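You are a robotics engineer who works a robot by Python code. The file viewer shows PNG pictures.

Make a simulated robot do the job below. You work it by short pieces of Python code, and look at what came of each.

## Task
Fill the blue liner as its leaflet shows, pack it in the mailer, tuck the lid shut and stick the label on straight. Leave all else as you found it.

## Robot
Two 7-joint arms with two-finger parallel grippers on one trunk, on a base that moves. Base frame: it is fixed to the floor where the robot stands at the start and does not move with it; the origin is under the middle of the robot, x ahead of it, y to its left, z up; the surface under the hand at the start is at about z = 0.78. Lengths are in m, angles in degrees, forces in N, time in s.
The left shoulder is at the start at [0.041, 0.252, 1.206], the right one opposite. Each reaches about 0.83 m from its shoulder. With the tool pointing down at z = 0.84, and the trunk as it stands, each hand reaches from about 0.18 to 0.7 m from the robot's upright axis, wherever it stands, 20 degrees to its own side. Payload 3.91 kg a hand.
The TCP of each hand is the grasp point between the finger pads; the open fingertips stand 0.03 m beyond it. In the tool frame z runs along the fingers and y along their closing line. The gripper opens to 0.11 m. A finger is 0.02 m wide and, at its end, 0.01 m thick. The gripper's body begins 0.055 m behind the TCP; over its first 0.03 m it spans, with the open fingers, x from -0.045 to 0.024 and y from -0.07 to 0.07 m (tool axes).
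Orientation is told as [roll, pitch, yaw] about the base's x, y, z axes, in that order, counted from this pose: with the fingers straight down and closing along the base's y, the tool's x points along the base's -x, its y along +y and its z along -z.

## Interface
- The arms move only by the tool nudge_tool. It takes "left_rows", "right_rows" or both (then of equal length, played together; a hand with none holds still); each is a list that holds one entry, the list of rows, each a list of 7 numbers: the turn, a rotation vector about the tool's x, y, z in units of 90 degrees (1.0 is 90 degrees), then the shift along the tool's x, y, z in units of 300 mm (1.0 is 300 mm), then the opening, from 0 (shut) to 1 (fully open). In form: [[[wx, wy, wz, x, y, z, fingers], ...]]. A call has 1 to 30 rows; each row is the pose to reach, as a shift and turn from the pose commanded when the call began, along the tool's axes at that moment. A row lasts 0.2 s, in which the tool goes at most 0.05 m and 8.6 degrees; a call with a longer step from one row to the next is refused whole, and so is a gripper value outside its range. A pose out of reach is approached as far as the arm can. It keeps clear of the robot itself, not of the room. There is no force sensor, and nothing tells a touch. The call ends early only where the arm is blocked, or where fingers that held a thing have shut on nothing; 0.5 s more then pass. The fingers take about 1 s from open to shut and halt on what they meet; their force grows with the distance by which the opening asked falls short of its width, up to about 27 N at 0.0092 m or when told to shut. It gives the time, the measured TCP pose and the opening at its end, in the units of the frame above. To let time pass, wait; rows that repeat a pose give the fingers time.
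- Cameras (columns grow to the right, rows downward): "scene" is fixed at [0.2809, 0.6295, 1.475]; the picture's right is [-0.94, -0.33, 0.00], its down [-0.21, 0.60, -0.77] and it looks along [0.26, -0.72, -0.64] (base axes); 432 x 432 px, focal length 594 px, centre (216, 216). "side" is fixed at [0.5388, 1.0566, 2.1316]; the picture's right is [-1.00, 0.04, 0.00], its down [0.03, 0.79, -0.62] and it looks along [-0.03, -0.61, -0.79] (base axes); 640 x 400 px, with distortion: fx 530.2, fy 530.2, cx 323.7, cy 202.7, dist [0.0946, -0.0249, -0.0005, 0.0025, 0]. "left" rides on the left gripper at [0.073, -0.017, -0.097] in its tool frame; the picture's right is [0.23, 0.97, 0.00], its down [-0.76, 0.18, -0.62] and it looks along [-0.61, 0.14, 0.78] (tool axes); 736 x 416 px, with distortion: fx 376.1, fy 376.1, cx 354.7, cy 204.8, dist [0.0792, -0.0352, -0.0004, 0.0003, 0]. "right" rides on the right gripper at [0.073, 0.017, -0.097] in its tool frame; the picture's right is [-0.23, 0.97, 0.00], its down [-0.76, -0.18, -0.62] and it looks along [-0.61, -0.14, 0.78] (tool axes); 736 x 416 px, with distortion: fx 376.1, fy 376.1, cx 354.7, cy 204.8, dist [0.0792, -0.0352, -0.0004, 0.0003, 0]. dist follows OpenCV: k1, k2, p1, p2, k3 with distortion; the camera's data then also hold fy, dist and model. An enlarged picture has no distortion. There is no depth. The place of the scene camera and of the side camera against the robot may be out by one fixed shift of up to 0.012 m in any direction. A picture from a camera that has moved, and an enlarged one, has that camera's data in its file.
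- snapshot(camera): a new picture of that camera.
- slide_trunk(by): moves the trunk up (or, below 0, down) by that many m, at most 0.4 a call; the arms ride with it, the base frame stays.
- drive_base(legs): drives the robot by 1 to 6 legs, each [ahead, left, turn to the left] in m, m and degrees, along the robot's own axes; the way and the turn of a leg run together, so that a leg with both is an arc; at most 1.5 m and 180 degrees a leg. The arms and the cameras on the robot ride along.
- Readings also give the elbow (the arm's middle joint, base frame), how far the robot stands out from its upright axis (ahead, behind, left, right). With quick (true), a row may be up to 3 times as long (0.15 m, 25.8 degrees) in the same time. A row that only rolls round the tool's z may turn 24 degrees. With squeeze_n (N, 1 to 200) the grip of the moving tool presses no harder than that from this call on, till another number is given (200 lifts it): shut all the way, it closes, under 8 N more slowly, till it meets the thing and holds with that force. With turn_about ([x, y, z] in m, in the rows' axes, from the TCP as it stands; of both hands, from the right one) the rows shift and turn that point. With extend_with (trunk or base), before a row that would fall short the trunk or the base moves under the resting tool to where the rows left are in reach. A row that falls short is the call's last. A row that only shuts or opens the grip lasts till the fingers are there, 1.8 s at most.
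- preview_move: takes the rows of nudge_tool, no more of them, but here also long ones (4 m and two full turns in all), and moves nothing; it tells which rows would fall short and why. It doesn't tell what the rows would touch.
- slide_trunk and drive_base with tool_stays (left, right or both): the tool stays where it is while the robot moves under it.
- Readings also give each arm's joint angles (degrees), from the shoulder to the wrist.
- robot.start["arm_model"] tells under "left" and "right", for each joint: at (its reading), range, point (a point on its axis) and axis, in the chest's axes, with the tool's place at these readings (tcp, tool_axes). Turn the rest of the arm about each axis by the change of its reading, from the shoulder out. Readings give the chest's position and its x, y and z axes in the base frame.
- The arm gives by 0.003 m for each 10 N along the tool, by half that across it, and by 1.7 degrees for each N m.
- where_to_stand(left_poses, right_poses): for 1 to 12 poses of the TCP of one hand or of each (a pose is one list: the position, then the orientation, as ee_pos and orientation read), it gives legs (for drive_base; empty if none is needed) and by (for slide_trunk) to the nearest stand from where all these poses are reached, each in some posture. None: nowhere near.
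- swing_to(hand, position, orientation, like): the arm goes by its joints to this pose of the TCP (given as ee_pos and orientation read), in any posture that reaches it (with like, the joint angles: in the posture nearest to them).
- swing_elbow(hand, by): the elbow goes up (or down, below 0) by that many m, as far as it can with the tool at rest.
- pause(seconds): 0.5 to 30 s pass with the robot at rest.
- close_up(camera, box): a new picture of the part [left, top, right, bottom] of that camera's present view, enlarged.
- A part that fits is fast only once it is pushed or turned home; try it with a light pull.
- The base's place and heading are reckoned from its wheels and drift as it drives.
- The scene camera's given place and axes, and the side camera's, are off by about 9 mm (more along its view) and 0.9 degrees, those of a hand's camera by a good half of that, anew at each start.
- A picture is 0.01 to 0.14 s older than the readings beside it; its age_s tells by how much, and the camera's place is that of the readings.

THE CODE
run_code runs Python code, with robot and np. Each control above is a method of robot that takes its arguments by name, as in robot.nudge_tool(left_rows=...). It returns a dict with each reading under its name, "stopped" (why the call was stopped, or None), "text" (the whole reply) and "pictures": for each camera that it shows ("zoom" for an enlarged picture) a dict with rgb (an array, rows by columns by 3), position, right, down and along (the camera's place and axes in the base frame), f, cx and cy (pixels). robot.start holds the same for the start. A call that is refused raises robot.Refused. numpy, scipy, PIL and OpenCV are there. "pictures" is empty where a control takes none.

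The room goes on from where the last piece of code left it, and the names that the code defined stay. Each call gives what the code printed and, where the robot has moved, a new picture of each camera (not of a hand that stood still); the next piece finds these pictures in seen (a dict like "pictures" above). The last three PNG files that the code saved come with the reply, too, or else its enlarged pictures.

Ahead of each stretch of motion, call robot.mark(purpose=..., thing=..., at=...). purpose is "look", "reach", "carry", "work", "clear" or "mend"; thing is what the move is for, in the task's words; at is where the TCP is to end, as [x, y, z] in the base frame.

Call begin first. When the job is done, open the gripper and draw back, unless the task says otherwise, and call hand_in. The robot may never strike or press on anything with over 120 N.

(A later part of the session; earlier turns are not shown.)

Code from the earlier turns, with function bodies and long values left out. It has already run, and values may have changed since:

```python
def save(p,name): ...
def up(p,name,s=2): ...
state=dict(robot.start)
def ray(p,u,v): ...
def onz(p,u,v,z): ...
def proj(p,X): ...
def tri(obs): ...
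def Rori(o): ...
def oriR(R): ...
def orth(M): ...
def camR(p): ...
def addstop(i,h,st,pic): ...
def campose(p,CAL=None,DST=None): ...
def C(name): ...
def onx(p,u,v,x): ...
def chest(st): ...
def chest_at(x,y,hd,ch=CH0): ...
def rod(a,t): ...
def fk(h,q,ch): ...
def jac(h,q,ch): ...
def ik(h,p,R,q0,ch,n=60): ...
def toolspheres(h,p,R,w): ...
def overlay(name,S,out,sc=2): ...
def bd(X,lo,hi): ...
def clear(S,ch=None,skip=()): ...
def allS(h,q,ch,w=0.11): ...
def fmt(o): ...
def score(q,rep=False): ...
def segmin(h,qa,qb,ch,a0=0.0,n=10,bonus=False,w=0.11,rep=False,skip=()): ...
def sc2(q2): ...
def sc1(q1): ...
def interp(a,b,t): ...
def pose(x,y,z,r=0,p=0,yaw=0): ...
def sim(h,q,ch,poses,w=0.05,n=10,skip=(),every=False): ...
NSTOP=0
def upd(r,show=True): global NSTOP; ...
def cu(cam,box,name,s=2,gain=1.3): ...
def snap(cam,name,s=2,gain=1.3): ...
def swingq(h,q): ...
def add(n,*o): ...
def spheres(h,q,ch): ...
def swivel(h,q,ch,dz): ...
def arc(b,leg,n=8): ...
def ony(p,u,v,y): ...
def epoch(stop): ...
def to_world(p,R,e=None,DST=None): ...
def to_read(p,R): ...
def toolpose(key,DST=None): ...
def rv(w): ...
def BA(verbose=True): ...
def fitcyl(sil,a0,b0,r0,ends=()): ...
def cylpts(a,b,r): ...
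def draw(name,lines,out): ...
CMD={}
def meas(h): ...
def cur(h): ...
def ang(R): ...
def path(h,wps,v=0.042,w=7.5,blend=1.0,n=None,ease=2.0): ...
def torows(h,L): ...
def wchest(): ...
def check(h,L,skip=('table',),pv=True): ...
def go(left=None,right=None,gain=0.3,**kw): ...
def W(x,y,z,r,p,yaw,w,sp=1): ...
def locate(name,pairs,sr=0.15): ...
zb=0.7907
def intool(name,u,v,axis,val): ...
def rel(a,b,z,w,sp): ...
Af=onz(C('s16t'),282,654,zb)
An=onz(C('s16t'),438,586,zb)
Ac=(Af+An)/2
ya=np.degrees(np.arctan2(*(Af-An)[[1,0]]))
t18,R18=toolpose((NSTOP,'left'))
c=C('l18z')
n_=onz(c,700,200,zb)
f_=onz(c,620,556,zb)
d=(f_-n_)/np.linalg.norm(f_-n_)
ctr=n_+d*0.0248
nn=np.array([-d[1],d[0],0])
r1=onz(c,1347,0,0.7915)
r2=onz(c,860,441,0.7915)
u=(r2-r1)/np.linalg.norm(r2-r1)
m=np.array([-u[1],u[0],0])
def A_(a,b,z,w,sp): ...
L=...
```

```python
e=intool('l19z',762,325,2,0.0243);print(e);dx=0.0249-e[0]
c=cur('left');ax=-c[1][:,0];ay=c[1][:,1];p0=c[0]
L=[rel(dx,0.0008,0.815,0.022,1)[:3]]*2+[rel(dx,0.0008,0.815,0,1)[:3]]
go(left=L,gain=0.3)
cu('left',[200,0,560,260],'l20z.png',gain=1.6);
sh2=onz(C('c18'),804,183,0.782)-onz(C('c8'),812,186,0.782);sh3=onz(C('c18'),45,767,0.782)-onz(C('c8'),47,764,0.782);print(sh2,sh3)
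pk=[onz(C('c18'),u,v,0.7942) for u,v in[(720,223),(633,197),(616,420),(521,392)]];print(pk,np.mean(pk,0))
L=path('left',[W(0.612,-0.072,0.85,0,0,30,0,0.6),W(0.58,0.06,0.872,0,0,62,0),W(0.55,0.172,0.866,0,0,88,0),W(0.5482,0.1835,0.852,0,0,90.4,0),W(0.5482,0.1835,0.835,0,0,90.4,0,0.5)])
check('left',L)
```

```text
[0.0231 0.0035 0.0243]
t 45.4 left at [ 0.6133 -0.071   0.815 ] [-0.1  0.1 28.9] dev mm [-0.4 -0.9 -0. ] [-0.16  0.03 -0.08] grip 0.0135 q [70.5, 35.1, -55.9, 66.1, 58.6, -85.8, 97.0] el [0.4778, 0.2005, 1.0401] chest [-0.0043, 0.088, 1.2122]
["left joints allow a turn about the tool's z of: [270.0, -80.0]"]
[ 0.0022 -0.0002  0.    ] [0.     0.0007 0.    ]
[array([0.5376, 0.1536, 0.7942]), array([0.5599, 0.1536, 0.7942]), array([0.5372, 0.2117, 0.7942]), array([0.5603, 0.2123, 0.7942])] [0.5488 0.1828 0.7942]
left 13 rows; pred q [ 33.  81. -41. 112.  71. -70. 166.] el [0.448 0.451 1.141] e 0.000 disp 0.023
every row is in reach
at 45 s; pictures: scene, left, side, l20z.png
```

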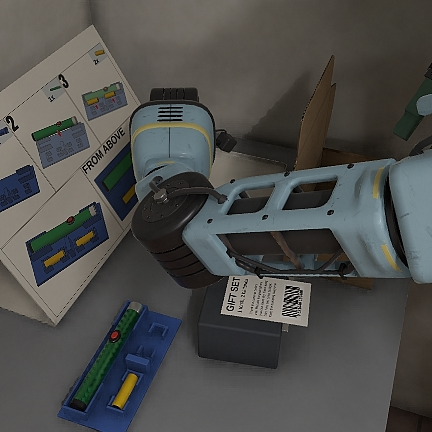

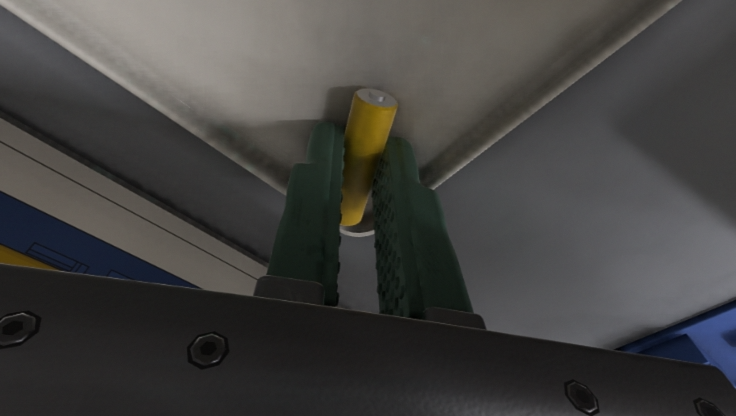

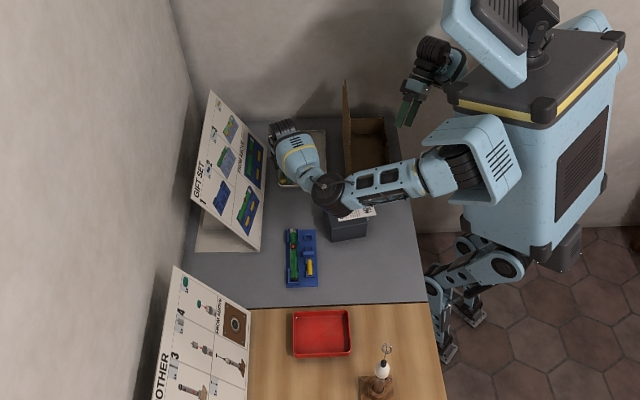

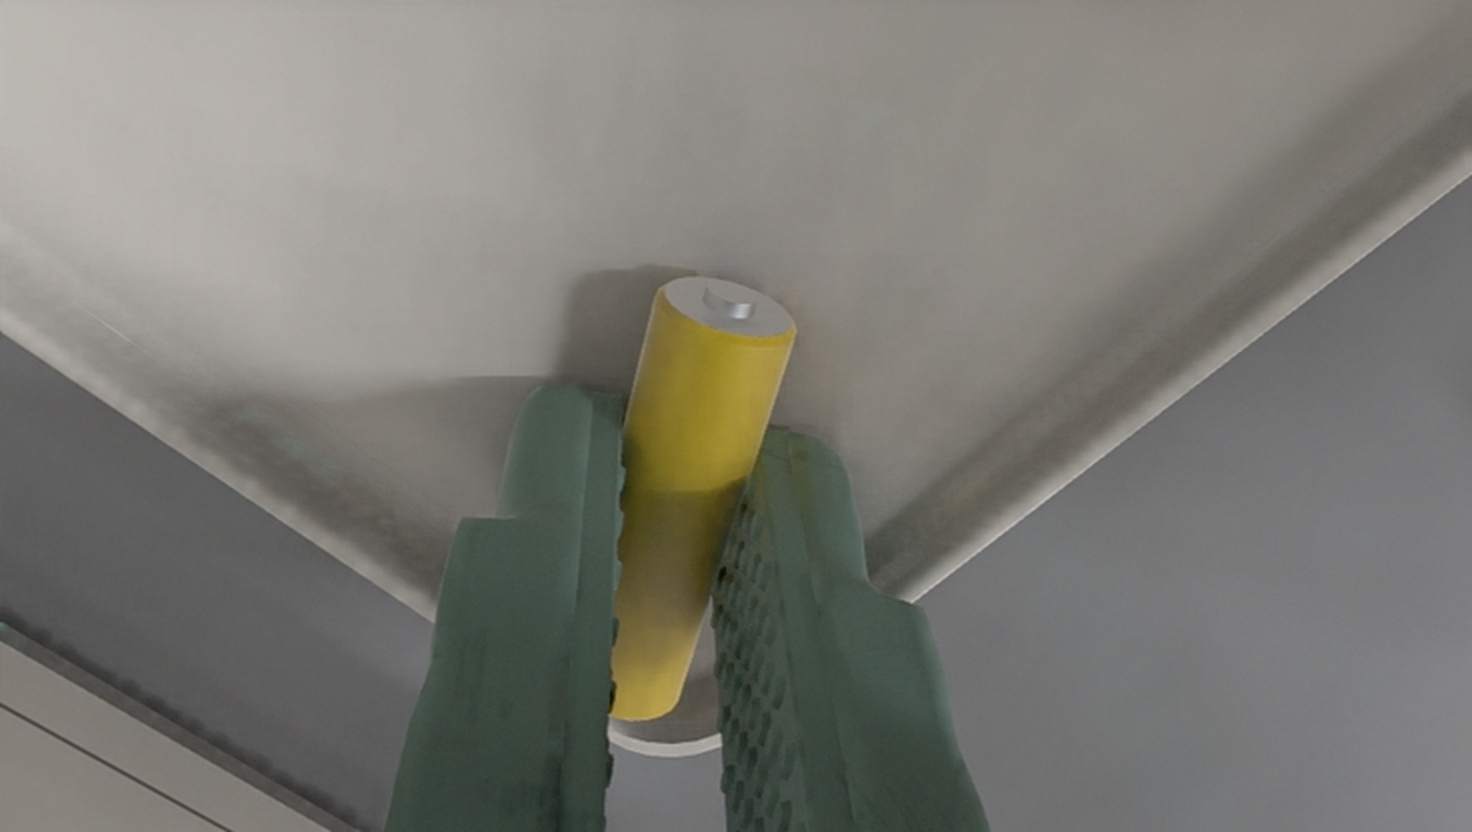

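```python
robot.mark(purpose='carry',thing='battery',at=[0.549,0.183,0.815])
L=path('left',[W(0.612,-0.072,0.85,0,0,30,0,0.6),W(0.58,0.06,0.872,0,0,62,0),W(0.55,0.172,0.866,0,0,88,0),W(0.5486,0.1832,0.852,0,0,90.4,0),W(0.5486,0.1832,0.835,0,0,90.4,0,0.5)])
check('left',L+[W(0.5486,0.1832,0.814,0,0,90.4,0)[:3]])
go(left=L)
snap('left','l21.png');cu('left',[200,0,560,260],'l21z.png');
```

```text
left 14 rows; pred q [ 33.  78. -42. 110.  69. -68. 165.] el [0.447 0.447 1.127] e 0.000 disp 0.004
every row is in reach
t 48.4 left at [0.549  0.1827 0.8356] [-0.1 -0.  90.1] dev mm [ 0.4 -0.5  0.6] [ 0.05 -0.07 -0.25] grip 0.0135 q [35.4, 80.9, -43.6, 111.8, 70.8, -69.4, 165.6] el [0.4513, 0.4466, 1.1442] chest [-0.0046, 0.0883, 1.2131]
["left joints allow a turn about the tool's z of: [340.0, 0.0]"]
at 48 s; pictures: scene, left, side, l21.png, l21z.png
```

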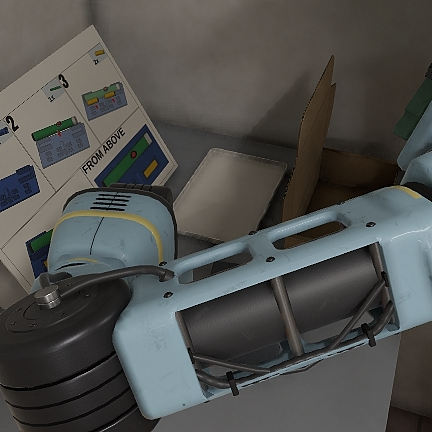

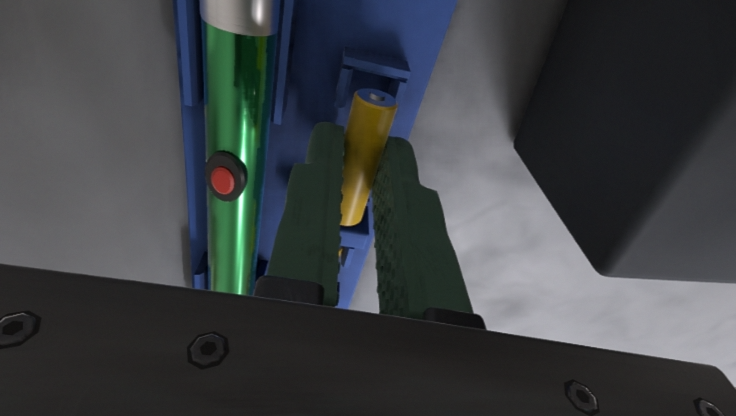

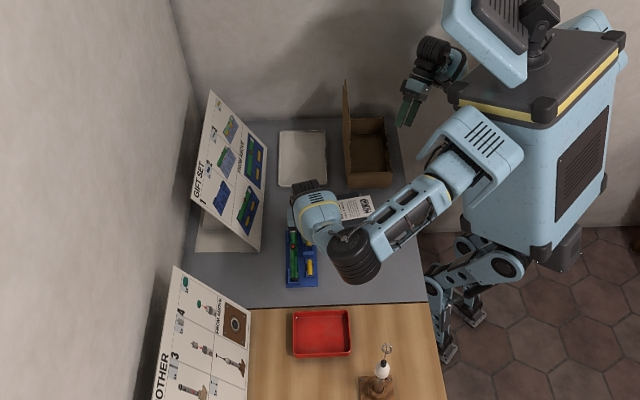

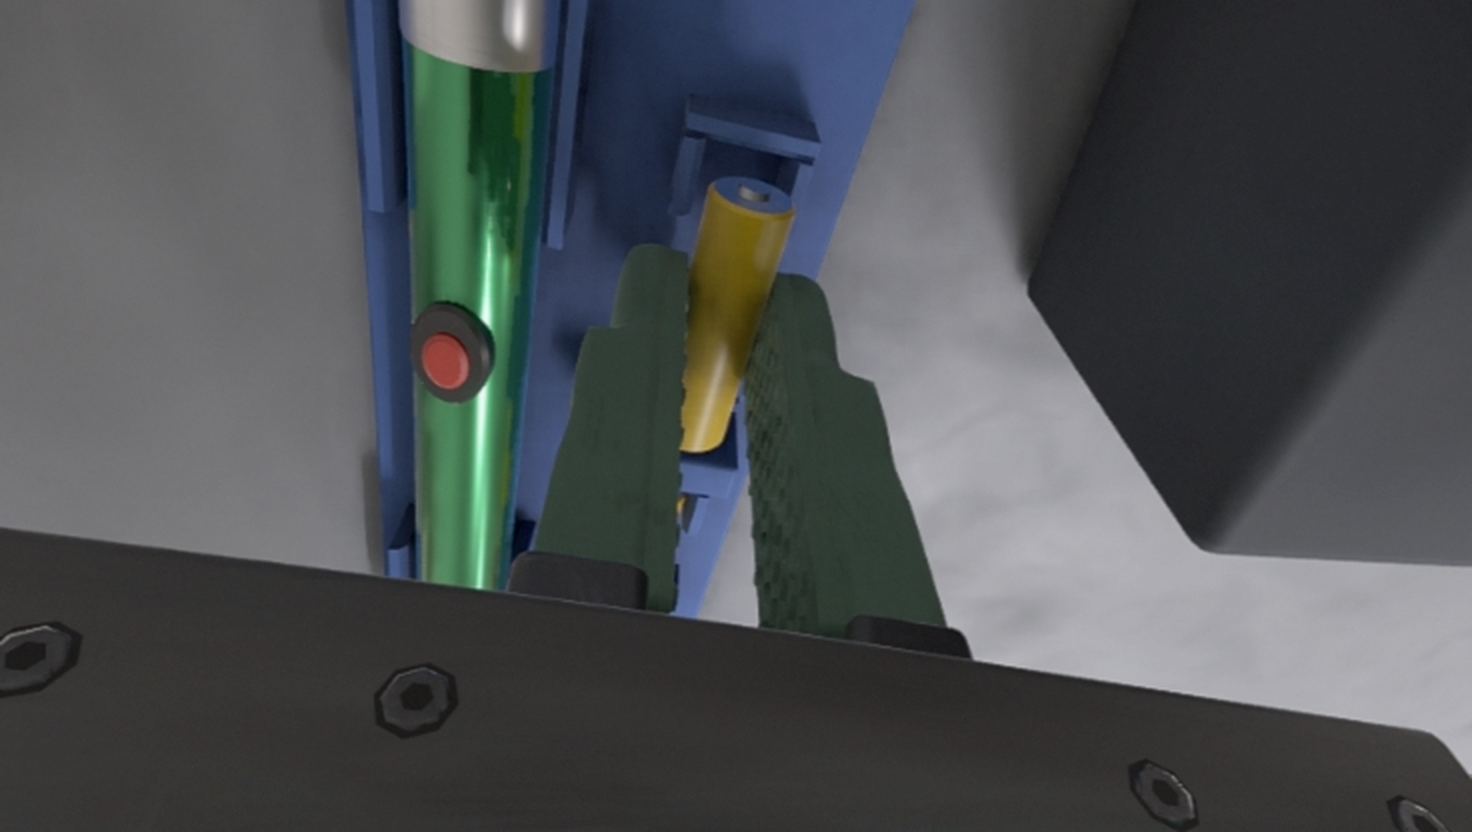

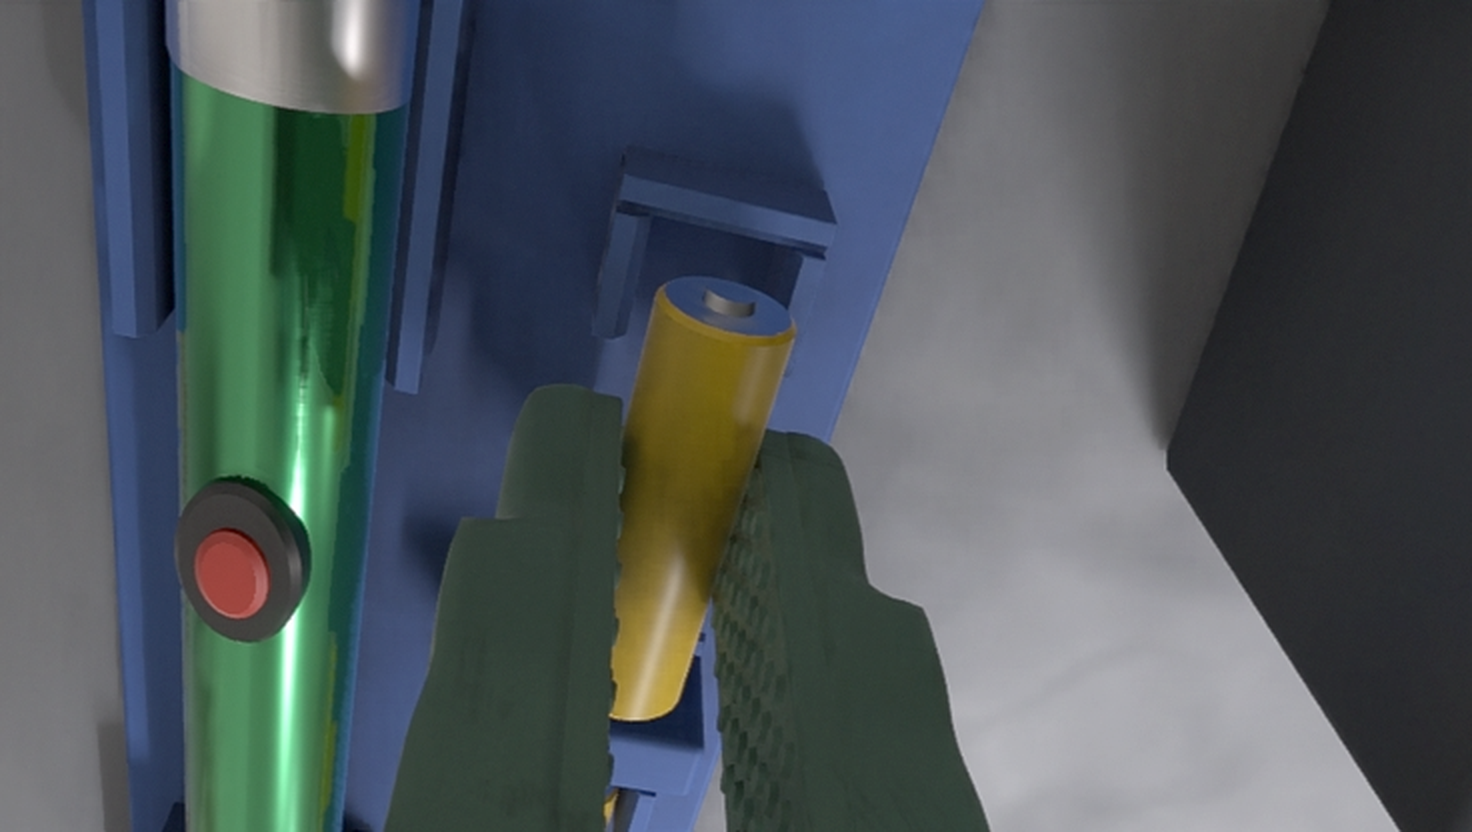

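```python
E=[intool('l21z',*uv,2,0.8356-0.7942) for uv in[(622,175),(836,224)]];b=intool('l21z',731,298,2,0.0243);print(E,b)
ox=(E[0][0]+E[1][0])/2-0.0298;oy=(E[0][1]+E[1][1])/2;bx=b[0]-0.0249;print(ox,oy,bx)
c=cur('left');p=c[0]+c[1]@np.array([ox-bx/2,oy,0])
L=path('left',[W(p[0],p[1],0.829,0,0,90.5,0,0.2),W(p[0],p[1],0.8142,0,0,90.5,0,0.2)],ease=1.5)
go(left=L,gain=0)
cu('left',[200,0,560,260],'l22z.png',gain=1.6);cu('side',[248,222,355,292],'s22.png');
```

```text
[array([ 0.0286, -0.0119,  0.0414]), array([0.0288, 0.0112, 0.0414])] [ 0.025  -0.0001  0.0243]
-0.00113777876410847 -0.00032830861223268233 0.00010148013421951152
t 49.5 left at [0.5485 0.1835 0.8153] [-0.1 -0.1 90.6] dev mm [-0.6 -0.7  1.1] [ 0.1  -0.14  0.09] grip 0.0135 q [34.3, 78.8, -44.5, 109.7, 68.7, -67.9, 165.6] el [0.4533, 0.4411, 1.1313] chest [-0.0047, 0.0884, 1.2131]
["left joints allow a turn about the tool's z of: [340.0, -10.0]"]
at 49 s; pictures: scene, left, side, l22z.png, s22.png
```

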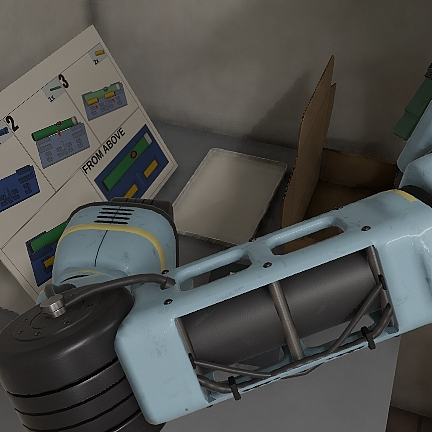

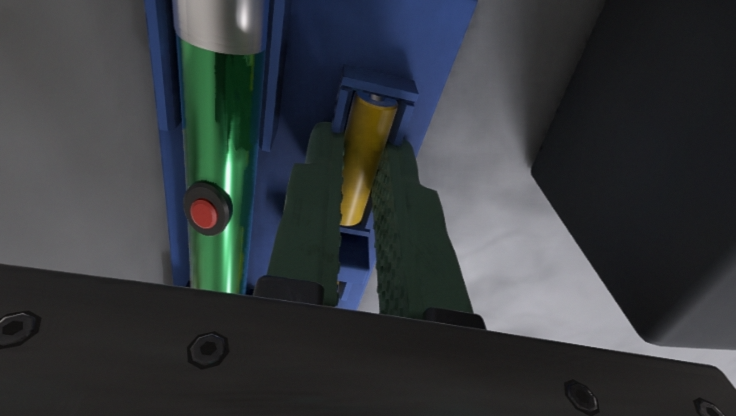

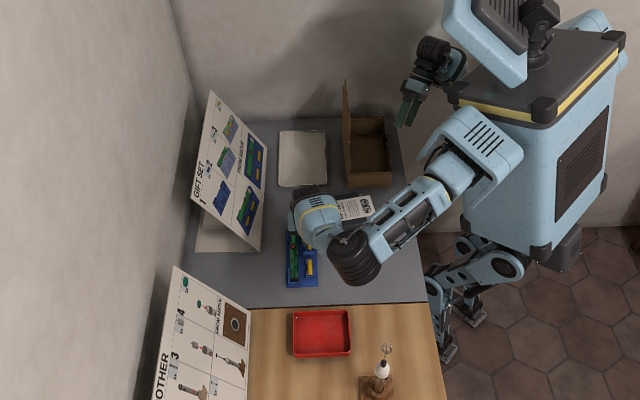

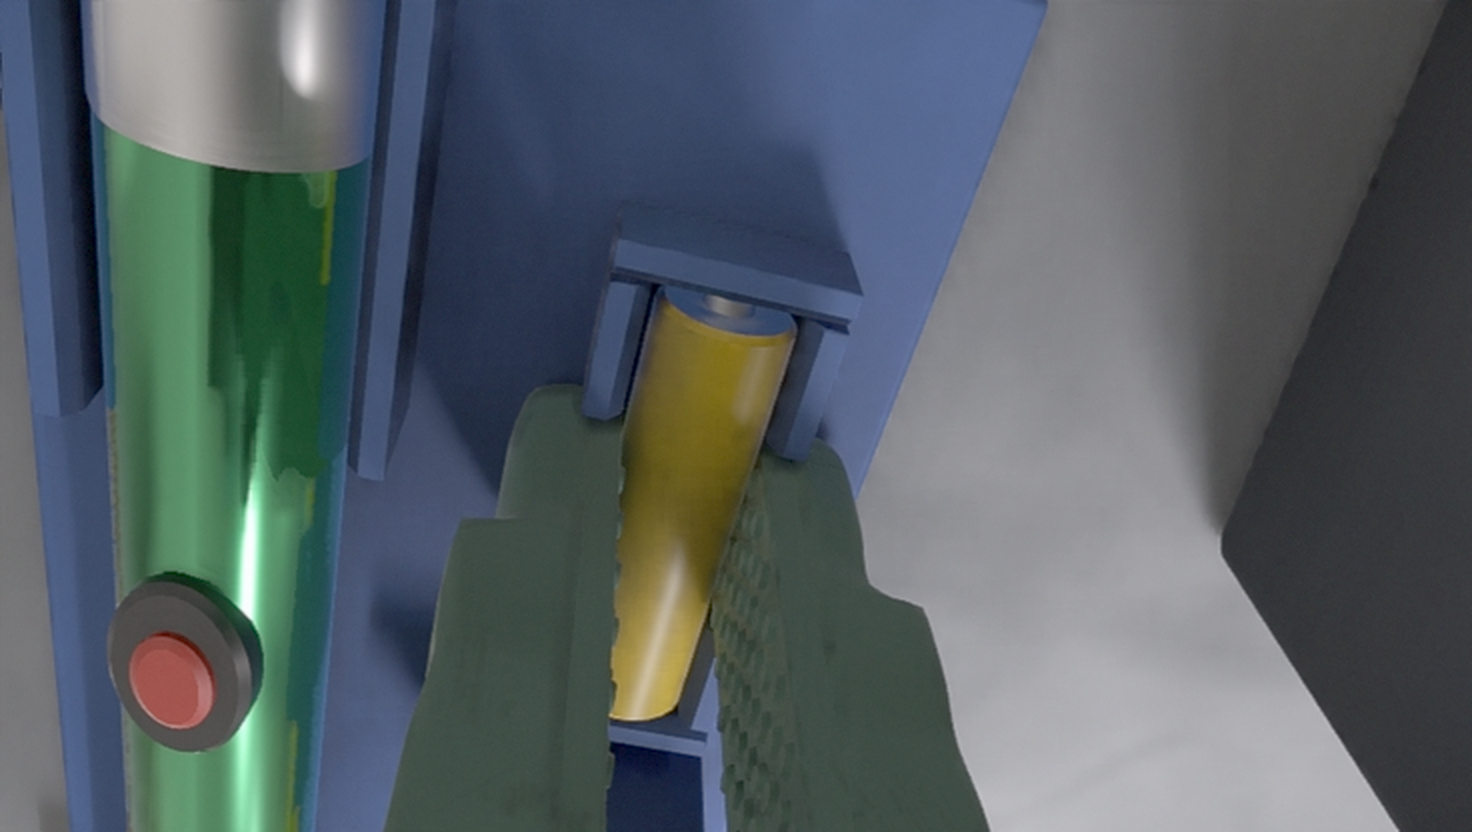

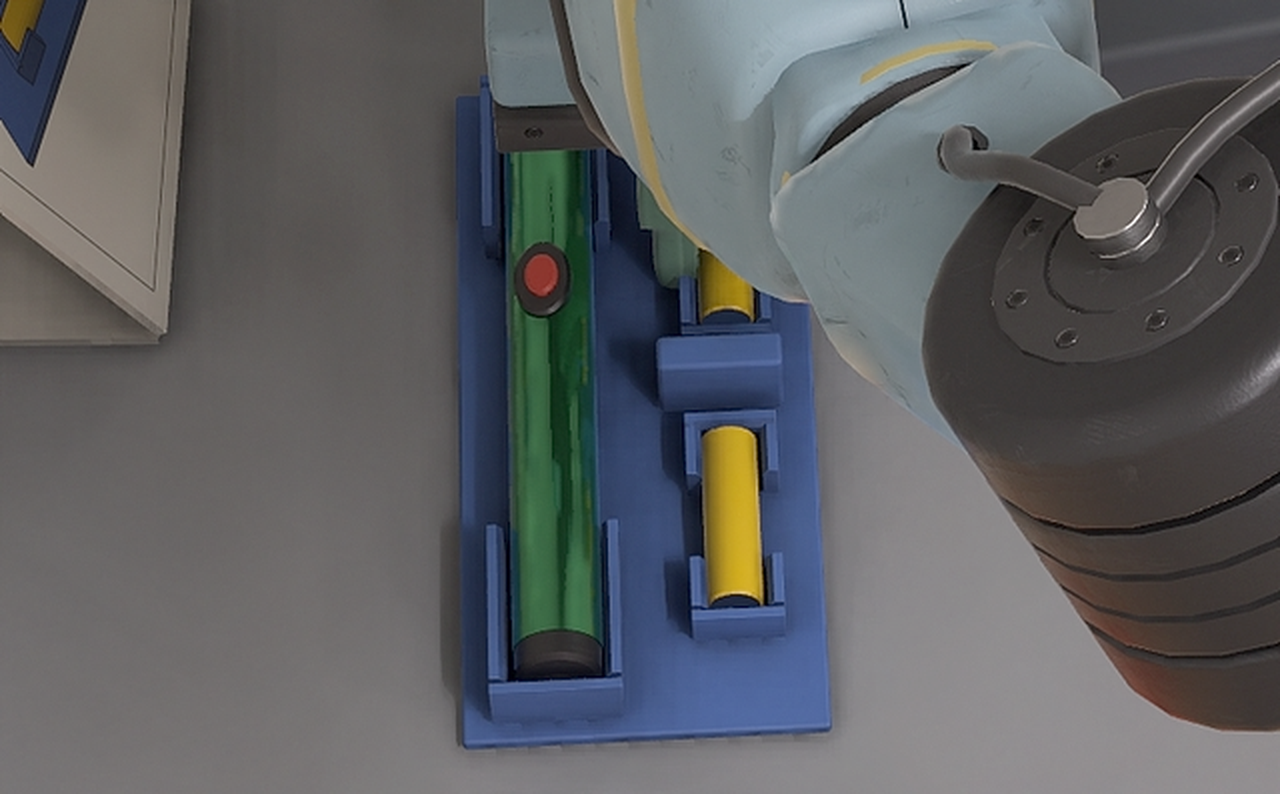

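```python
robot.mark(purpose='clear',thing='battery',at=[0.549,0.184,0.85])
c=cur('left')
go(left=[c+(0.022,)],gain=0)
robot.mark(purpose='reach',thing='blue liner',at=[0.555,0.225,0.827])
L=path('left',[W(c[0][0],c[0][1],0.845,0,0,90.5,0.022,0.45),W(0.55,0.19,0.86,0,0,80,0.022),W(0.555,0.2252,0.858,0,0,4,0.02),W(0.555,0.2252,0.848,0,0,0.6,0.02)])
check('left',L,pv=False)
go(left=L)
snap('left','l23.png');cu('left',[200,0,560,260],'l23z.png',gain=1.5);
```

```text
t 50.0 left at [0.5489 0.1841 0.8147] [-0.1 -0.1 90.6] dev mm [-0.2 -0.2  0.5] [ 0.09 -0.06  0.09] grip 0.0223 q [34.3, 78.8, -44.5, 109.5, 68.8, -67.8, 165.4] el [0.4508, 0.4443, 1.1291] chest [-0.0045, 0.0882, 1.2131]
["left joints allow a turn about the tool's z of: [340.0, -10.0]"]
left 16 rows; pred q [ 33.  90. -46. 113.  77. -61.  72.] el [0.442 0.467 1.193] e 0.000 disp 0.009
t 53.9 left at [0.5544 0.2255 0.8483] [ 0.2 -0.2  0.6] dev mm [-0.6  0.3  0.3] [ 0.18 -0.23  0.03] grip 0.0192 q [31.3, 90.3, -44.4, 113.1, 76.4, -61.1, 72.5] el [0.4443, 0.4625, 1.194] chest [-0.0045, 0.0883, 1.2131]
["left joints allow a turn about the tool's z of: [240.0, -100.0]"]
at 54 s; pictures: scene, left, side, l23.png, l23z.png
```

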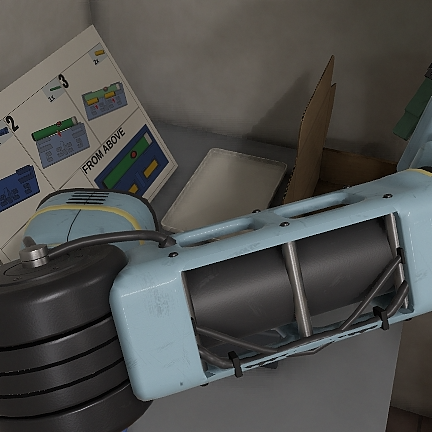

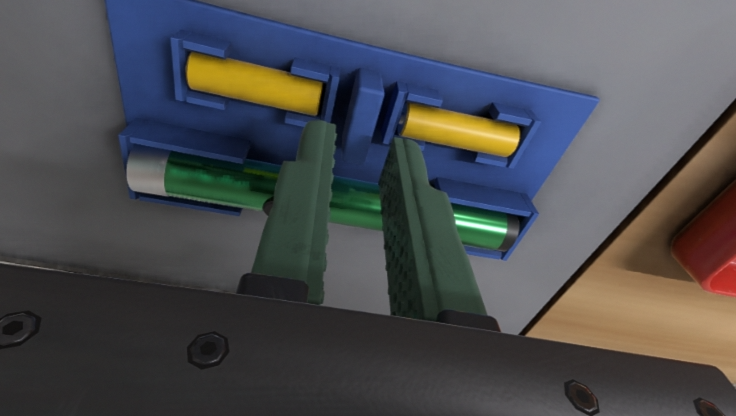

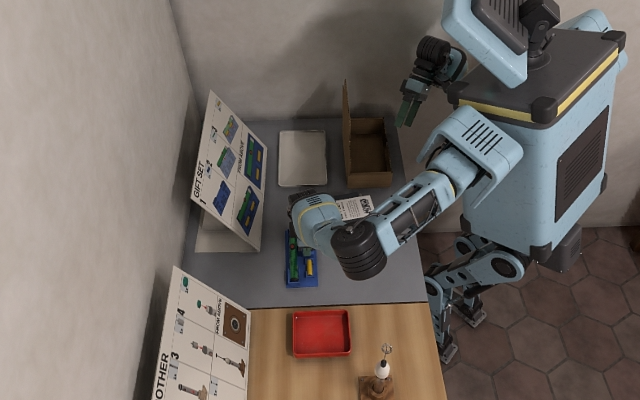

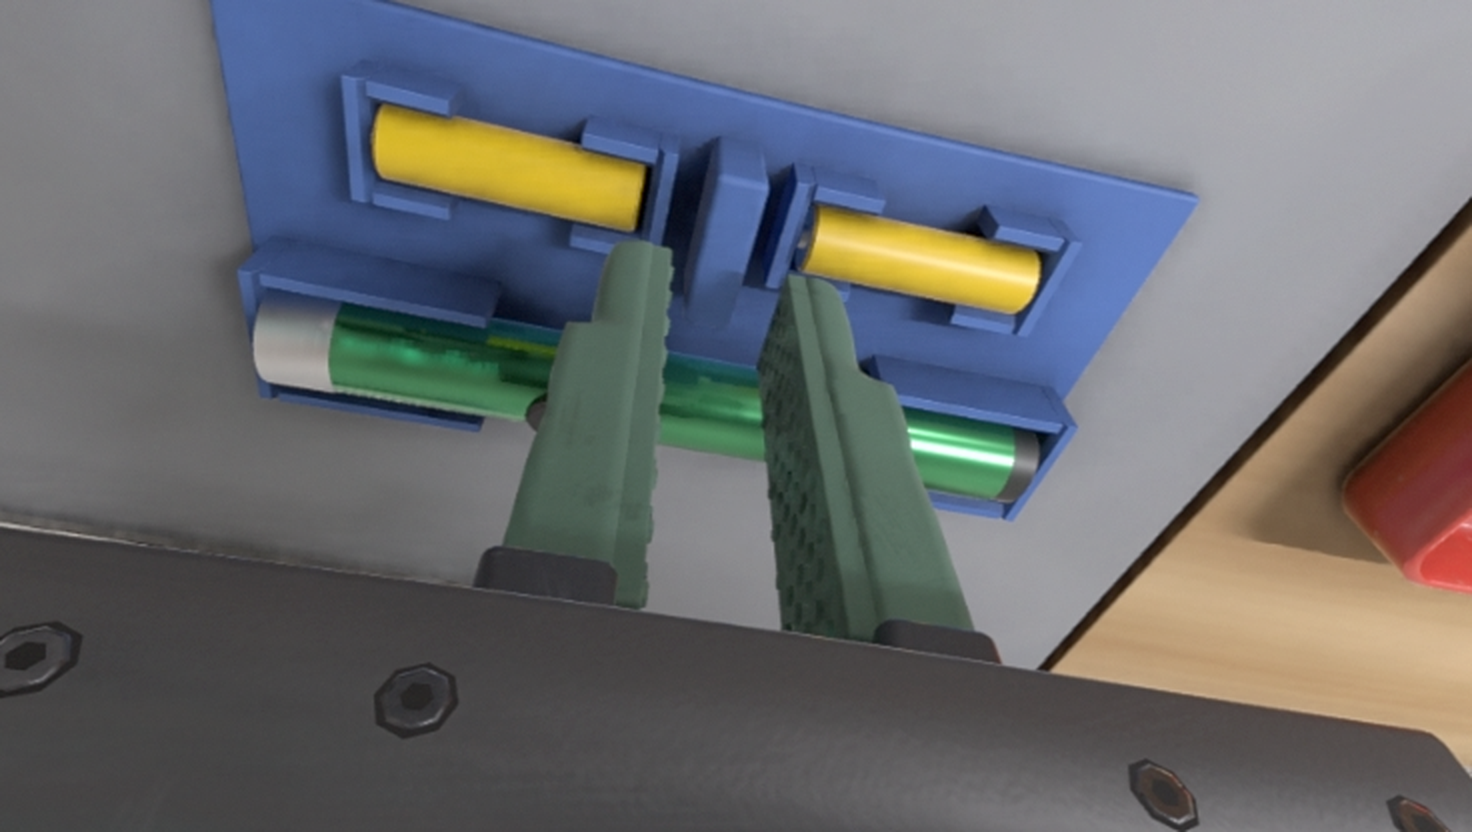

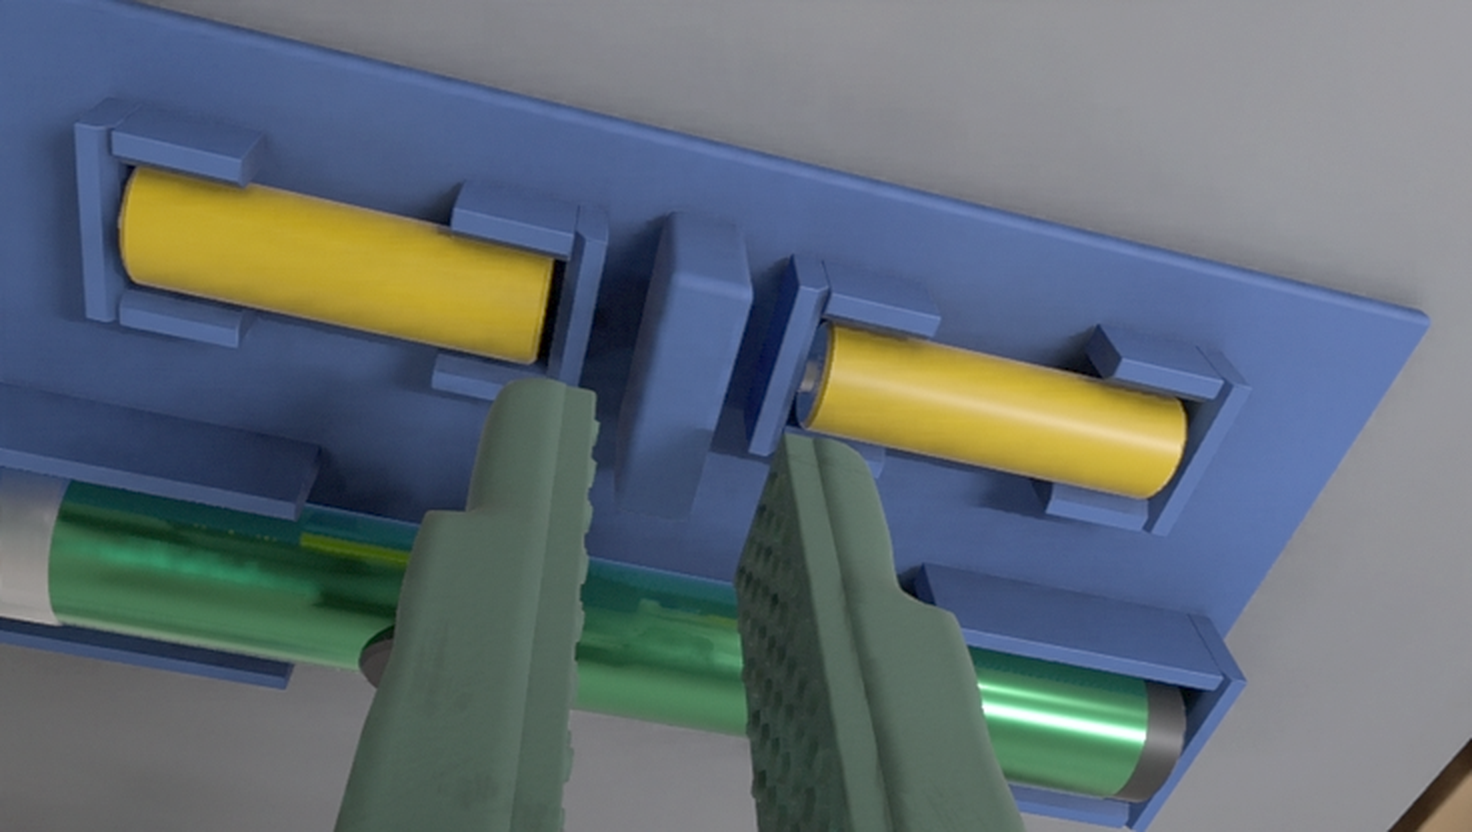

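```python
def RZX(z,x):
    z=np.array(z,float);z/=np.linalg.norm(z);x=np.array(x,float);x=x-z*(x@z);x/=np.linalg.norm(x);return np.stack([x,np.cross(z,x),z],1)
sd=lambda a:np.sin(np.radians(a));cd=lambda a:np.cos(np.radians(a))
X_,Y_,Z_=np.eye(3)
def flap_pose(phi,s=1,beta=12,back=0,u=0.028,ytip=-0.068,cr=(0.4185,0.983)):
    uh=np.array([-sd(phi),0,cd(phi)]);z=-(cd(beta)*Y_+sd(beta)*uh)
    tip=np.array([cr[0],ytip,cr[1]])+u*uh
    return tip-(0.03+back)*z,RZX(z,s*uh)
def wing_pose(side,psi,gam,s=1,back=0,w=0.035,zt=0.918):
    wh=np.array([-sd(psi),side*cd(psi),0]);z=-(sd(gam)*wh+cd(gam)*Z_)
    tip=np.array([0.4185,-0.156+side*0.111,zt])+w*wh
    return tip-(0.03+back)*z,RZX(z,s*(cd(gam)*wh-sd(gam)*Z_))
q_now=np.array(state['left_joint angles']);chn=wchest();qr=np.array(state['right_joint angles'])
qa=sim('left',q_now,chn,[pose(0.555,0.225,0.827),pose(0.555,0.225,0.935)],w=0.01,skip=('table',))
for dxy in([-0.12,-0.015],[-0.2,-0.015]):
    ch=(chn[0]+np.r_[dxy,0],chn[1]);print('=====',dxy,fmt(clear(allS('right',qr,ch))))
    q=sim('left',qa,ch,[pose(0.36,0.16,0.935),pose(0.332,0.05,0.935),pose(0.332,-0.156,0.93),pose(0.332,-0.156,0.83),pose(0.33,-0.156,0.93),pose(0.33,0.02,1.0,-40,0,0)],w=0.01,skip=('table','box'))
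    for s in(1,-1):
        print('flap',s);q2_=sim('left',q,ch,[flap_pose(0,s,back=0.05),flap_pose(0,s),flap_pose(70,s),flap_pose(135,s),flap_pose(110,s,back=0.06)],w=0.01,skip=('table','lid'))
        print('wingL');q3=sim('left',q2_,ch,[wing_pose(1,0,50,-s),wing_pose(1,60,50,-s),wing_pose(1,125,50,-s),wing_pose(1,100,40,-s,back=0.12)],w=0.01,skip=('table','lid','wings'))
        for s2 in(1,-1):
            print('wingR',s2);sim('left',q3,ch,[wing_pose(-1,0,-10,s2,back=0.12,w=0.045),wing_pose(-1,0,-10,s2,w=0.045),wing_pose(-1,60,15,s2),wing_pose(-1,125,48,s2)],w=0.01,skip=('table','lid','wings'))
```

```text
.  12. 117.  73. -71. 146.] e0.000 el [0.235 0.385 0.959] disp 0.035
[ 0.3683 -0.016   0.9373] [ 16. -20.  10. 137. -15. -79. 171.] e0.000 el [0.001 0.151 0.891] torso -0.064
[ 0.371  -0.0783  0.9373] [  46.  -20.    8.  127.  -66. -114.  171.] e0.050 el [0.112 0.037 0.942] torso -0.052
[ 0.2891 -0.0678  1.0329] [  38.  -20.   -9.  140.  -62. -114.  171.] e0.050 el [0.078 0.06  0.923] torso -0.010
wingR 1
[ 0.4185 -0.286   1.0657] [  89.  -18.   17.   51.  -18. -112.  137.] e0.000 el [ 0.222 -0.05   1.129] wall 0.008 torso -0.006
[ 0.4185 -0.3068  0.9475] [ 84. -17.  18.  39. -17. -95. 138.] e0.000 el [ 0.22  -0.04   1.097] wall -0.013 torso 0.024
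[ 0.3815 -0.2884  0.947 ] [  79.  -18.   -4.   43.  -21. -105.   87.] e0.000 el [ 0.196 -0.044  1.078] wall -0.022 torso 0.020
[ 0.3716 -0.2341  0.9381] [ 46.   4. -28. 101. -13. -85.  37.] e0.000 el [0.198 0.115 0.924] wall 0.013 torso 0.021
wingR -1
[ 0.4185 -0.286   1.0657] [134. -20. 140. 106. -51. -64. 171.] e0.050 el [ 0.21  -0.042  1.326] torso -0.000
[ 0.4185 -0.3068  0.9475] [117. -21. 145.  39.  50.  61. 128.] e0.000 el [ 0.215 -0.063  1.232] box 0.057 wall 0.034 torso 0.015
[ 0.3815 -0.2884  0.947 ] [106. -22. 145.  13.  20.  81.  93.] e0.020 el [ 0.212 -0.063  1.171] wall -0.011 torso 0.020
[ 0.3716 -0.2341  0.9381] [101. -22. 146.   4.  -1.  78.  48.] e0.050 el [ 0.208 -0.061  1.144] wall -0.023 torso 0.019
flap -1
[0.4185 0.0103 1.0276] [ -2.  63.  13. 118. 120. -30. -59.] e0.000 el [0.264 0.463 1.059] wings 0.027
[ 0.4185 -0.0387  1.0172] [ 15.  64.  -7. 116. 114. -24. -53.] e0.000 el [0.295 0.43  1.057] wings 0.031
[ 0.3863 -0.0387  0.9947] [  6.  59.  -9. 124.  64.  -4. -82.] e0.000 el [0.262 0.442 1.03 ] wings 0.020
[ 0.3943 -0.0387  0.9588] [  11.   57.  -21.  110.   29.   22. -115.] e0.000 el [0.264 0.426 1.015] wings -0.009 disp 0.021
[0.3746 0.02   0.967 ] [ -11.   65.   -6.  120.   45.   22. -105.] e0.000 el [0.249 0.479 1.067] wings -0.002 disp 0.023
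wingL
[0.4185 0.013  0.9373] [ 14.  44.  10. 117.  75. -68. -33.] e0.000 el [0.242 0.395 0.97 ] disp 0.035
[ 0.3683 -0.016   0.9373] [ 15.  13.  -7. 137.  -9. -87.  26.] e0.000 el [0.127 0.281 0.881] 
[ 0.371  -0.0783  0.9373] [  40.  -14.  -13.   99.  -65. -112.   65.] e0.000 el [0.109 0.073 0.918] torso 0.010
[ 0.2891 -0.0678  1.0329] [  34.  -21.  -20.  128.  -64. -114.   32.] e0.020 el [0.051 0.069 0.918] torso -0.024
wingR 1
[ 0.4185 -0.286   1.0657] [  91.  -21.   25.   51.  -26. -110.  133.] e0.000 el [ 0.21  -0.058  1.135] wall 0.008 torso -0.017
[ 0.4185 -0.3068  0.9475] [ 85. -19.  26.  39. -25. -94. 136.] e0.000 el [ 0.212 -0.046  1.102] wall -0.013 torso 0.020
[ 0.3815 -0.2884  0.947 ] [  79.  -21.    5.   43.  -31. -104.   84.] e0.000 el [ 0.184 -0.051  1.081] wall -0.022 torso 0.016
[ 0.3716 -0.2341  0.9381] [ 43.  -4. -21. 101. -19. -83.  28.] e0.000 el [0.157 0.098 0.916] wall 0.013 torso 0.015
wingR -1
[ 0.4185 -0.286   1.0657] [  89.  -18.   19.   51.  -19. -111.  -44.] e0.000 el [ 0.22  -0.051  1.13 ] wall 0.055 torso -0.019
[ 0.4185 -0.3068  0.9475] [ 84. -17.  19.  39. -18. -95. -42.] e0.000 el [ 0.219 -0.041  1.098] wall 0.034 torso 0.024
[ 0.3815 -0.2884  0.947 ] [  79.  -19.   -2.   43.  -23. -105.  -93.] e0.000 el [ 0.194 -0.045  1.079] wall 0.012 torso 0.019
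[ 0.3716 -0.2341  0.9381] [  45.    2.  -27.  101.  -14.  -85. -145.] e0.000 el [0.191 0.112 0.922] wall 0.018 torso 0.020
===== [-0.2, -0.015] wall 0.042
[0.36  0.16  0.935] [ 39.  86. -33. 117.  81. -80.  74.] e0.000 el [0.249 0.443 1.18 ] disp 0.046
[0.332 0.05  0.935] [  54.   61.  -37.  114.   69. -101.   84.] e0.000 el [0.274 0.35  1.078] wings 0.058 disp 0.046
[ 0.332 -0.156  0.93 ] [  75.   27.  -50.   80.   56. -105.   83.] e0.000 el [0.27  0.14  1.056] lid 0.031 wings 0.048 disp 0.048
[ 0.332 -0.156  0.83 ] [ 69.  25. -53.  72.  51. -93.  79.] e0.000 el [0.25  0.142 1.022] lid 0.031 wings 0.031
[ 0.33  -0.156  0.93 ] [  75.   27.  -50.   81.   56. -105.   83.] e0.000 el [0.27  0.14  1.055] lid 0.031 wings 0.031
[0.33 0.02 1.  ] [ 22.  73.  -5. 123.  84. -59.  76.] e0.000 el [0.239 0.435 1.112] lid 0.033 wings 0.054
flap 1
[0.4185 0.0103 1.0276] [ 17.  57.   7. 101. 120. -45. 118.] e0.000 el [0.206 0.417 1.03 ] wings 0.036
[ 0.4185 -0.0387  1.0172] [ 28.  55.  -5.  98. 114. -41. 121.] e0.000 el [0.223 0.383 1.02 ] wings 0.027
[ 0.3863 -0.0387  0.9947] [ 15.  41.   5. 109.  99. -30.  56.] e0.000 el [0.156 0.382 0.958] wings 0.020
[ 0.3943 -0.0387  0.9588] [ 20.  20.  17.  95. 110. -50. -36.] e0.000 el [0.098 0.296 0.897] wings -0.009 disp 0.019
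[0.3746 0.02   0.967 ] [  7.  26.  20. 106. 112. -44.  -6.] e0.000 el [0.078 0.369 0.914] wings -0.002 disp 0.023
wingL
[0.4185 0.013  0.9373] [ 26.  60.  -7.  99.  92. -55. 138.] e0.000 el [0.228 0.401 1.042] disp 0.035
[ 0.3683 -0.016   0.9373] [ 27. -12.  18. 126.  -8. -80. 170.] e0.000 el [-0.     0.139  0.887] torso 0.009
[ 0.371  -0.0783  0.9373] [ 53. -19.  27. 116. -50. -96. 170.] e0.050 el [0.06  0.024 0.959] torso -0.009
[ 0.2891 -0.0678  1.0329] [  49.  -19.    6.  129.  -55. -114.  170.] e0.050 el [0.044 0.027 0.952] torso 0.013
wingR 1
[ 0.4185 -0.286   1.0657] [110.  -5.  26.   7. -19. -90. 138.] e0.014 el [ 0.211 -0.01   1.241] wall 0.016 torso 0.016
[ 0.4185 -0.3068  0.9475] [ 90.  -3.  -9.  25.  14. -85. 142.] e0.027 el [ 0.202 -0.009  1.131] wall 0.009 torso 0.041
[ 0.3815 -0.2884  0.947 ] [ 94.  -3. -52.  25.  34. -91.  96.] e0.014 el [ 0.189 -0.023  1.143] wall 0.000 torso 0.040
[ 0.3716 -0.2341  0.9381] [ 77.  31. -69.  91.  20. -73.  70.] e0.000 el [0.278 0.155 1.062] wall 0.013 torso 0.038
wingR -1
[ 0.4185 -0.286   1.0657] [118.  -7. 146.  15.  42.  80. 133.] e0.009 el [ 0.203 -0.018  1.24 ] torso 0.001
[ 0.4185 -0.3068  0.9475] [108.  -9. 145.  15.  44.  67. 133.] e0.023 el [ 0.198 -0.023  1.179] wall 0.052 torso 0.042
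[ 0.3815 -0.2884  0.947 ] [106. -17. 132.  15.  33.  75.  85.] e0.011 el [ 0.16  -0.049  1.175] wall 0.021 torso 0.029
[ 0.3716 -0.2341  0.9381] [112. -21. 132.  55.  94.  30. -42.] e0.050 el [ 0.144 -0.059  1.207] box 0.052 wall 0.005 torso 0.023
flap -1
[0.4185 0.0103 1.0276] [ 19.  51.  11. 101. 112. -51. -58.] e0.000 el [0.196 0.4   1.003] wings 0.027
[ 0.4185 -0.0387  1.0172] [ 27.  49.   1.  98. 107. -47. -56.] e0.000 el [0.211 0.367 0.995] wings 0.031
[ 0.3863 -0.0387  0.9947] [  16.   37.    8.  109.   95.  -35. -123.] e0.000 el [0.144 0.368 0.942] wings 0.020
[ 0.3943 -0.0387  0.9588] [  34.   65.  -44.   95.   39.   33. -113.] e0.000 el [0.241 0.398 1.061] wings -0.009 box 0.017 disp -0.039 torso 0.058
[0.3746 0.02   0.967 ] [  23.   79.  -42.  106.   56.   36. -101.] e0.000 el [0.237 0.443 1.124] wings -0.002 disp 0.023
wingL
[0.4185 0.013  0.9373] [ 123.   77. -134.   99.  144.  -22.  -69.] e0.000 el [0.284 0.391 1.212] disp 0.035
[ 0.3683 -0.016   0.9373] [ 102.   67. -112.  126.   16.  -68.   99.] e0.000 el [0.306 0.335 1.177] 
[ 0.371  -0.0783  0.9373] [  99.   31. -102.   89.   50. -112.  139.] e0.000 el [0.3   0.129 1.152] 
[ 0.2891 -0.0678  1.0329] [ 108.   41.  -95.  120.   58. -113.  130.] e0.000 el [0.317 0.18  1.204] 
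wingR 1
[ 0.4185 -0.286   1.0657] [111.  -0. -71.   7.  77. -87. 142.] e0.014 el [ 0.2   -0.021  1.234] wall 0.016 torso 0.043
[ 0.4185 -0.3068  0.9475] [ 96.   6. -61.  24.  64. -78. 151.] e0.027 el [0.225 0.007 1.151] wall 0.009 torso 0.042
[ 0.3815 -0.2884  0.947 ] [ 97.  -1. -69.  24.  51. -89.  99.] e0.014 el [ 0.194 -0.021  1.153] wall -0.000 torso 0.042
[ 0.3716 -0.2341  0.9381] [ 90.  33. -87.  91.  26. -69.  81.] e0.000 el [0.297 0.149 1.113] wall 0.013 torso 0.040
wingR -1
[ 0.4185 -0.286   1.0657] [112.  -0. -88.   7.  95. -86. -38.] e0.014 el [ 0.2   -0.021  1.23 ] torso 0.043
[ 0.4185 -0.3068  0.9475] [ 98.   7. -70.  25.  72. -76. -29.] e0.027 el [0.227 0.009 1.156] wall 0.055 torso 0.042
[ 0.3815 -0.2884  0.947 ] [ 98.  -1. -71.  25.  53. -88. -80.] e0.014 el [ 0.195 -0.021  1.154] wall 0.023 torso 0.042
[ 0.3716 -0.2341  0.9381] [ 92.  33. -90.  91.  27. -68. -98.] e0.000 el [0.298 0.147 1.121] wall 0.018 torso 0.040
at 54 s; pictures: none, as the robot has not moved
```

```python
wl=lambda psi,gam=28,back=0:wing_pose(1,psi,gam,1,back,w=0.038,zt=0.942)
wr=lambda psi,gam,back=0:wing_pose(-1,psi,gam,-1,back,w=0.033,zt=0.948)
for dxy in([-0.13,-0.015],[-0.16,-0.015]):
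    ch=(chn[0]+np.r_[dxy,0],chn[1]);print('=====',dxy,fmt(clear(allS('right',qr,ch))))
    q=sim('left',qa,ch,[pose(0.332,0.08,0.935),pose(0.332,-0.156,0.93),pose(0.332,-0.156,0.83),pose(0.325,-0.156,0.92),pose(0.32,-0.02,0.99,0,0,-40)],w=0.01,skip=('table','box'))
    q=sim('left',q,ch,[wl(0,15,0.05),wl(0,15),wl(60),wl(125),wl(95,25,0.07)],w=0.01,skip=('table','wings'))
    q=sim('left',q,ch,[pose(0.36,-0.18,1.1,0,0,-50),wr(0,3,0.1),wr(0,3),wr(60,15),wr(125,30),wr(95,25,0.07)],w=0.01,skip=('table','wings'))
```

```text
===== [-0.13, -0.015] wall 0.042
[0.332 0.08  0.935] [ 46.  68. -36. 130.  71. -98.  96.] e0.000 el [0.334 0.387 1.094] wings 0.060 disp 0.046
[ 0.332 -0.156  0.93 ] [  72.   26.  -51.   93.   57. -109.   94.] e0.000 el [0.33  0.142 1.038] lid 0.017 wings 0.048 disp 0.047
[ 0.332 -0.156  0.83 ] [ 65.  25. -55.  85.  50. -96.  90.] e0.000 el [0.31  0.152 1.005] lid 0.012 wings 0.024
[ 0.325 -0.156  0.92 ] [  71.   26.  -52.   93.   56. -108.   95.] e0.000 el [0.327 0.143 1.032] lid 0.016 wings 0.027
[ 0.32 -0.02  0.99] [  68.   49.  -46.  121.   73. -112.   64.] e0.000 el [0.362 0.266 1.072] lid 0.021 wings 0.052
[0.4185 0.0137 1.0193] [ 65.  66. -38. 114.  81. -92.  -6.] e0.000 el [0.358 0.354 1.119] lid 0.035
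[0.4185 0.0008 0.971 ] [ 61.  63. -41. 112.  76. -87.  -7.] e0.000 el [0.354 0.347 1.1  ] lid 0.016
[ 0.3734 -0.019   0.9685] [ 55.  55. -42. 130.  42. -98.  68.] e0.000 el [0.344 0.32  1.055] lid 0.015
[ 0.3758 -0.0749  0.9685] [  93.   38.  -82.  104.   61. -113.  141.] e0.000 el [0.379 0.173 1.137] lid 0.015
[ 0.3385 -0.052   1.0326] [  99.   47.  -79.  123.   65. -110.  121.] e0.000 el [0.39  0.218 1.171] lid 0.020
[ 0.36 -0.18  1.1 ] [ 108.   30.  -74.   83.   87. -105.   48.] e0.000 el [0.371 0.118 1.21 ] lid 0.045
[ 0.4185 -0.3068  1.0778] [113.  -4. -83.  15.  83. -97. -25.] e0.016 el [ 0.25  -0.035  1.237] lid 0.004 wall 0.025 torso 0.027
[ 0.4185 -0.3016  0.978 ] [103.  -4. -75.  15.  72. -90. -26.] e0.012 el [ 0.252 -0.035  1.183] lid 0.007 wall 0.024 torso 0.036
[ 0.3832 -0.2874  0.977 ] [101.   3. -82.  42.  66. -96. -66.] e0.000 el [ 0.282 -0.009  1.168] lid 0.007 wall 0.007 torso 0.030
[ 0.3792 -0.2395  0.974 ] [ 101.   29.  -92.   91.   54.  -77. -102.] e0.000 el [0.367 0.115 1.169] lid 0.012 wall 0.018 torso 0.054
[ 0.3435 -0.2604  1.0386] [106.  16. -86.  79.  63. -98. -79.] e0.000 el [0.333 0.047 1.197] lid 0.016 wall 0.048
===== [-0.16, -0.015] wall 0.042
[0.332 0.08  0.935] [ 47.  68. -35. 125.  72. -97.  90.] e0.000 el [0.305 0.386 1.096] disp 0.046
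[ 0.332 -0.156  0.93 ] [  73.   27.  -50.   88.   56. -107.   90.] e0.000 el [0.305 0.142 1.045] lid 0.026 wings 0.048 disp 0.047
[ 0.332 -0.156  0.83 ] [ 66.  25. -54.  80.  51. -95.  86.] e0.000 el [0.285 0.149 1.012] lid 0.021 wings 0.031
[ 0.325 -0.156  0.92 ] [  72.   27.  -51.   88.   56. -106.   90.] e0.000 el [0.302 0.144 1.039] lid 0.024 wings 0.032
[ 0.32 -0.02  0.99] [  69.   50.  -45.  116.   73. -111.   58.] e0.000 el [0.334 0.271 1.077] lid 0.030 wings 0.052
[0.4185 0.0137 1.0193] [ 67.  65. -38. 108.  81. -92. -11.] e0.000 el [0.331 0.347 1.119] lid 0.035
[0.4185 0.0008 0.971 ] [ 63.  62. -41. 105.  76. -87. -12.] e0.000 el [0.327 0.34  1.1  ] lid 0.016
[ 0.3734 -0.019   0.9685] [ 56.  57. -41. 125.  43. -95.  64.] e0.000 el [0.316 0.325 1.063] lid 0.015
[ 0.3758 -0.0749  0.9685] [  93.   39.  -81.   99.   59. -112.  135.] e0.000 el [0.35  0.179 1.138] lid 0.015
[ 0.3385 -0.052   1.0326] [  99.   49.  -78.  120.   64. -108.  115.] e0.000 el [0.36  0.231 1.171] lid 0.020
[ 0.36 -0.18  1.1 ] [ 108.   30.  -74.   77.   86. -105.   42.] e0.000 el [0.341 0.118 1.212] lid 0.045
[ 0.4185 -0.3068  1.0778] [114.  -1. -90.  18.  90. -94. -26.] e0.030 el [ 0.237 -0.022  1.238] lid 0.002 wall 0.039 torso 0.042
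[ 0.4185 -0.3016  0.978 ] [103.  -1. -79.  18.  76. -88. -26.] e0.026 el [ 0.238 -0.023  1.183] lid -0.005 wall 0.038 torso 0.042
[ 0.3832 -0.2874  0.977 ] [ 109.   -1. -107.   31.   90.  -86.  -72.] e0.000 el [ 0.239 -0.023  1.199] lid -0.007 wall 0.010 torso 0.028
[ 0.3792 -0.2395  0.974 ] [ 118.   26. -116.   87.   68.  -60.  -99.] e0.000 el [0.332 0.103 1.244] lid 0.012 wall 0.018 torso 0.050
[ 0.3435 -0.2604  1.0386] [ 122.   15. -111.   75.   82.  -81.  -78.] e0.000 el [0.296 0.047 1.271] lid 0.016 wall 0.048
at 54 s; pictures: none, as the robot has not moved
```

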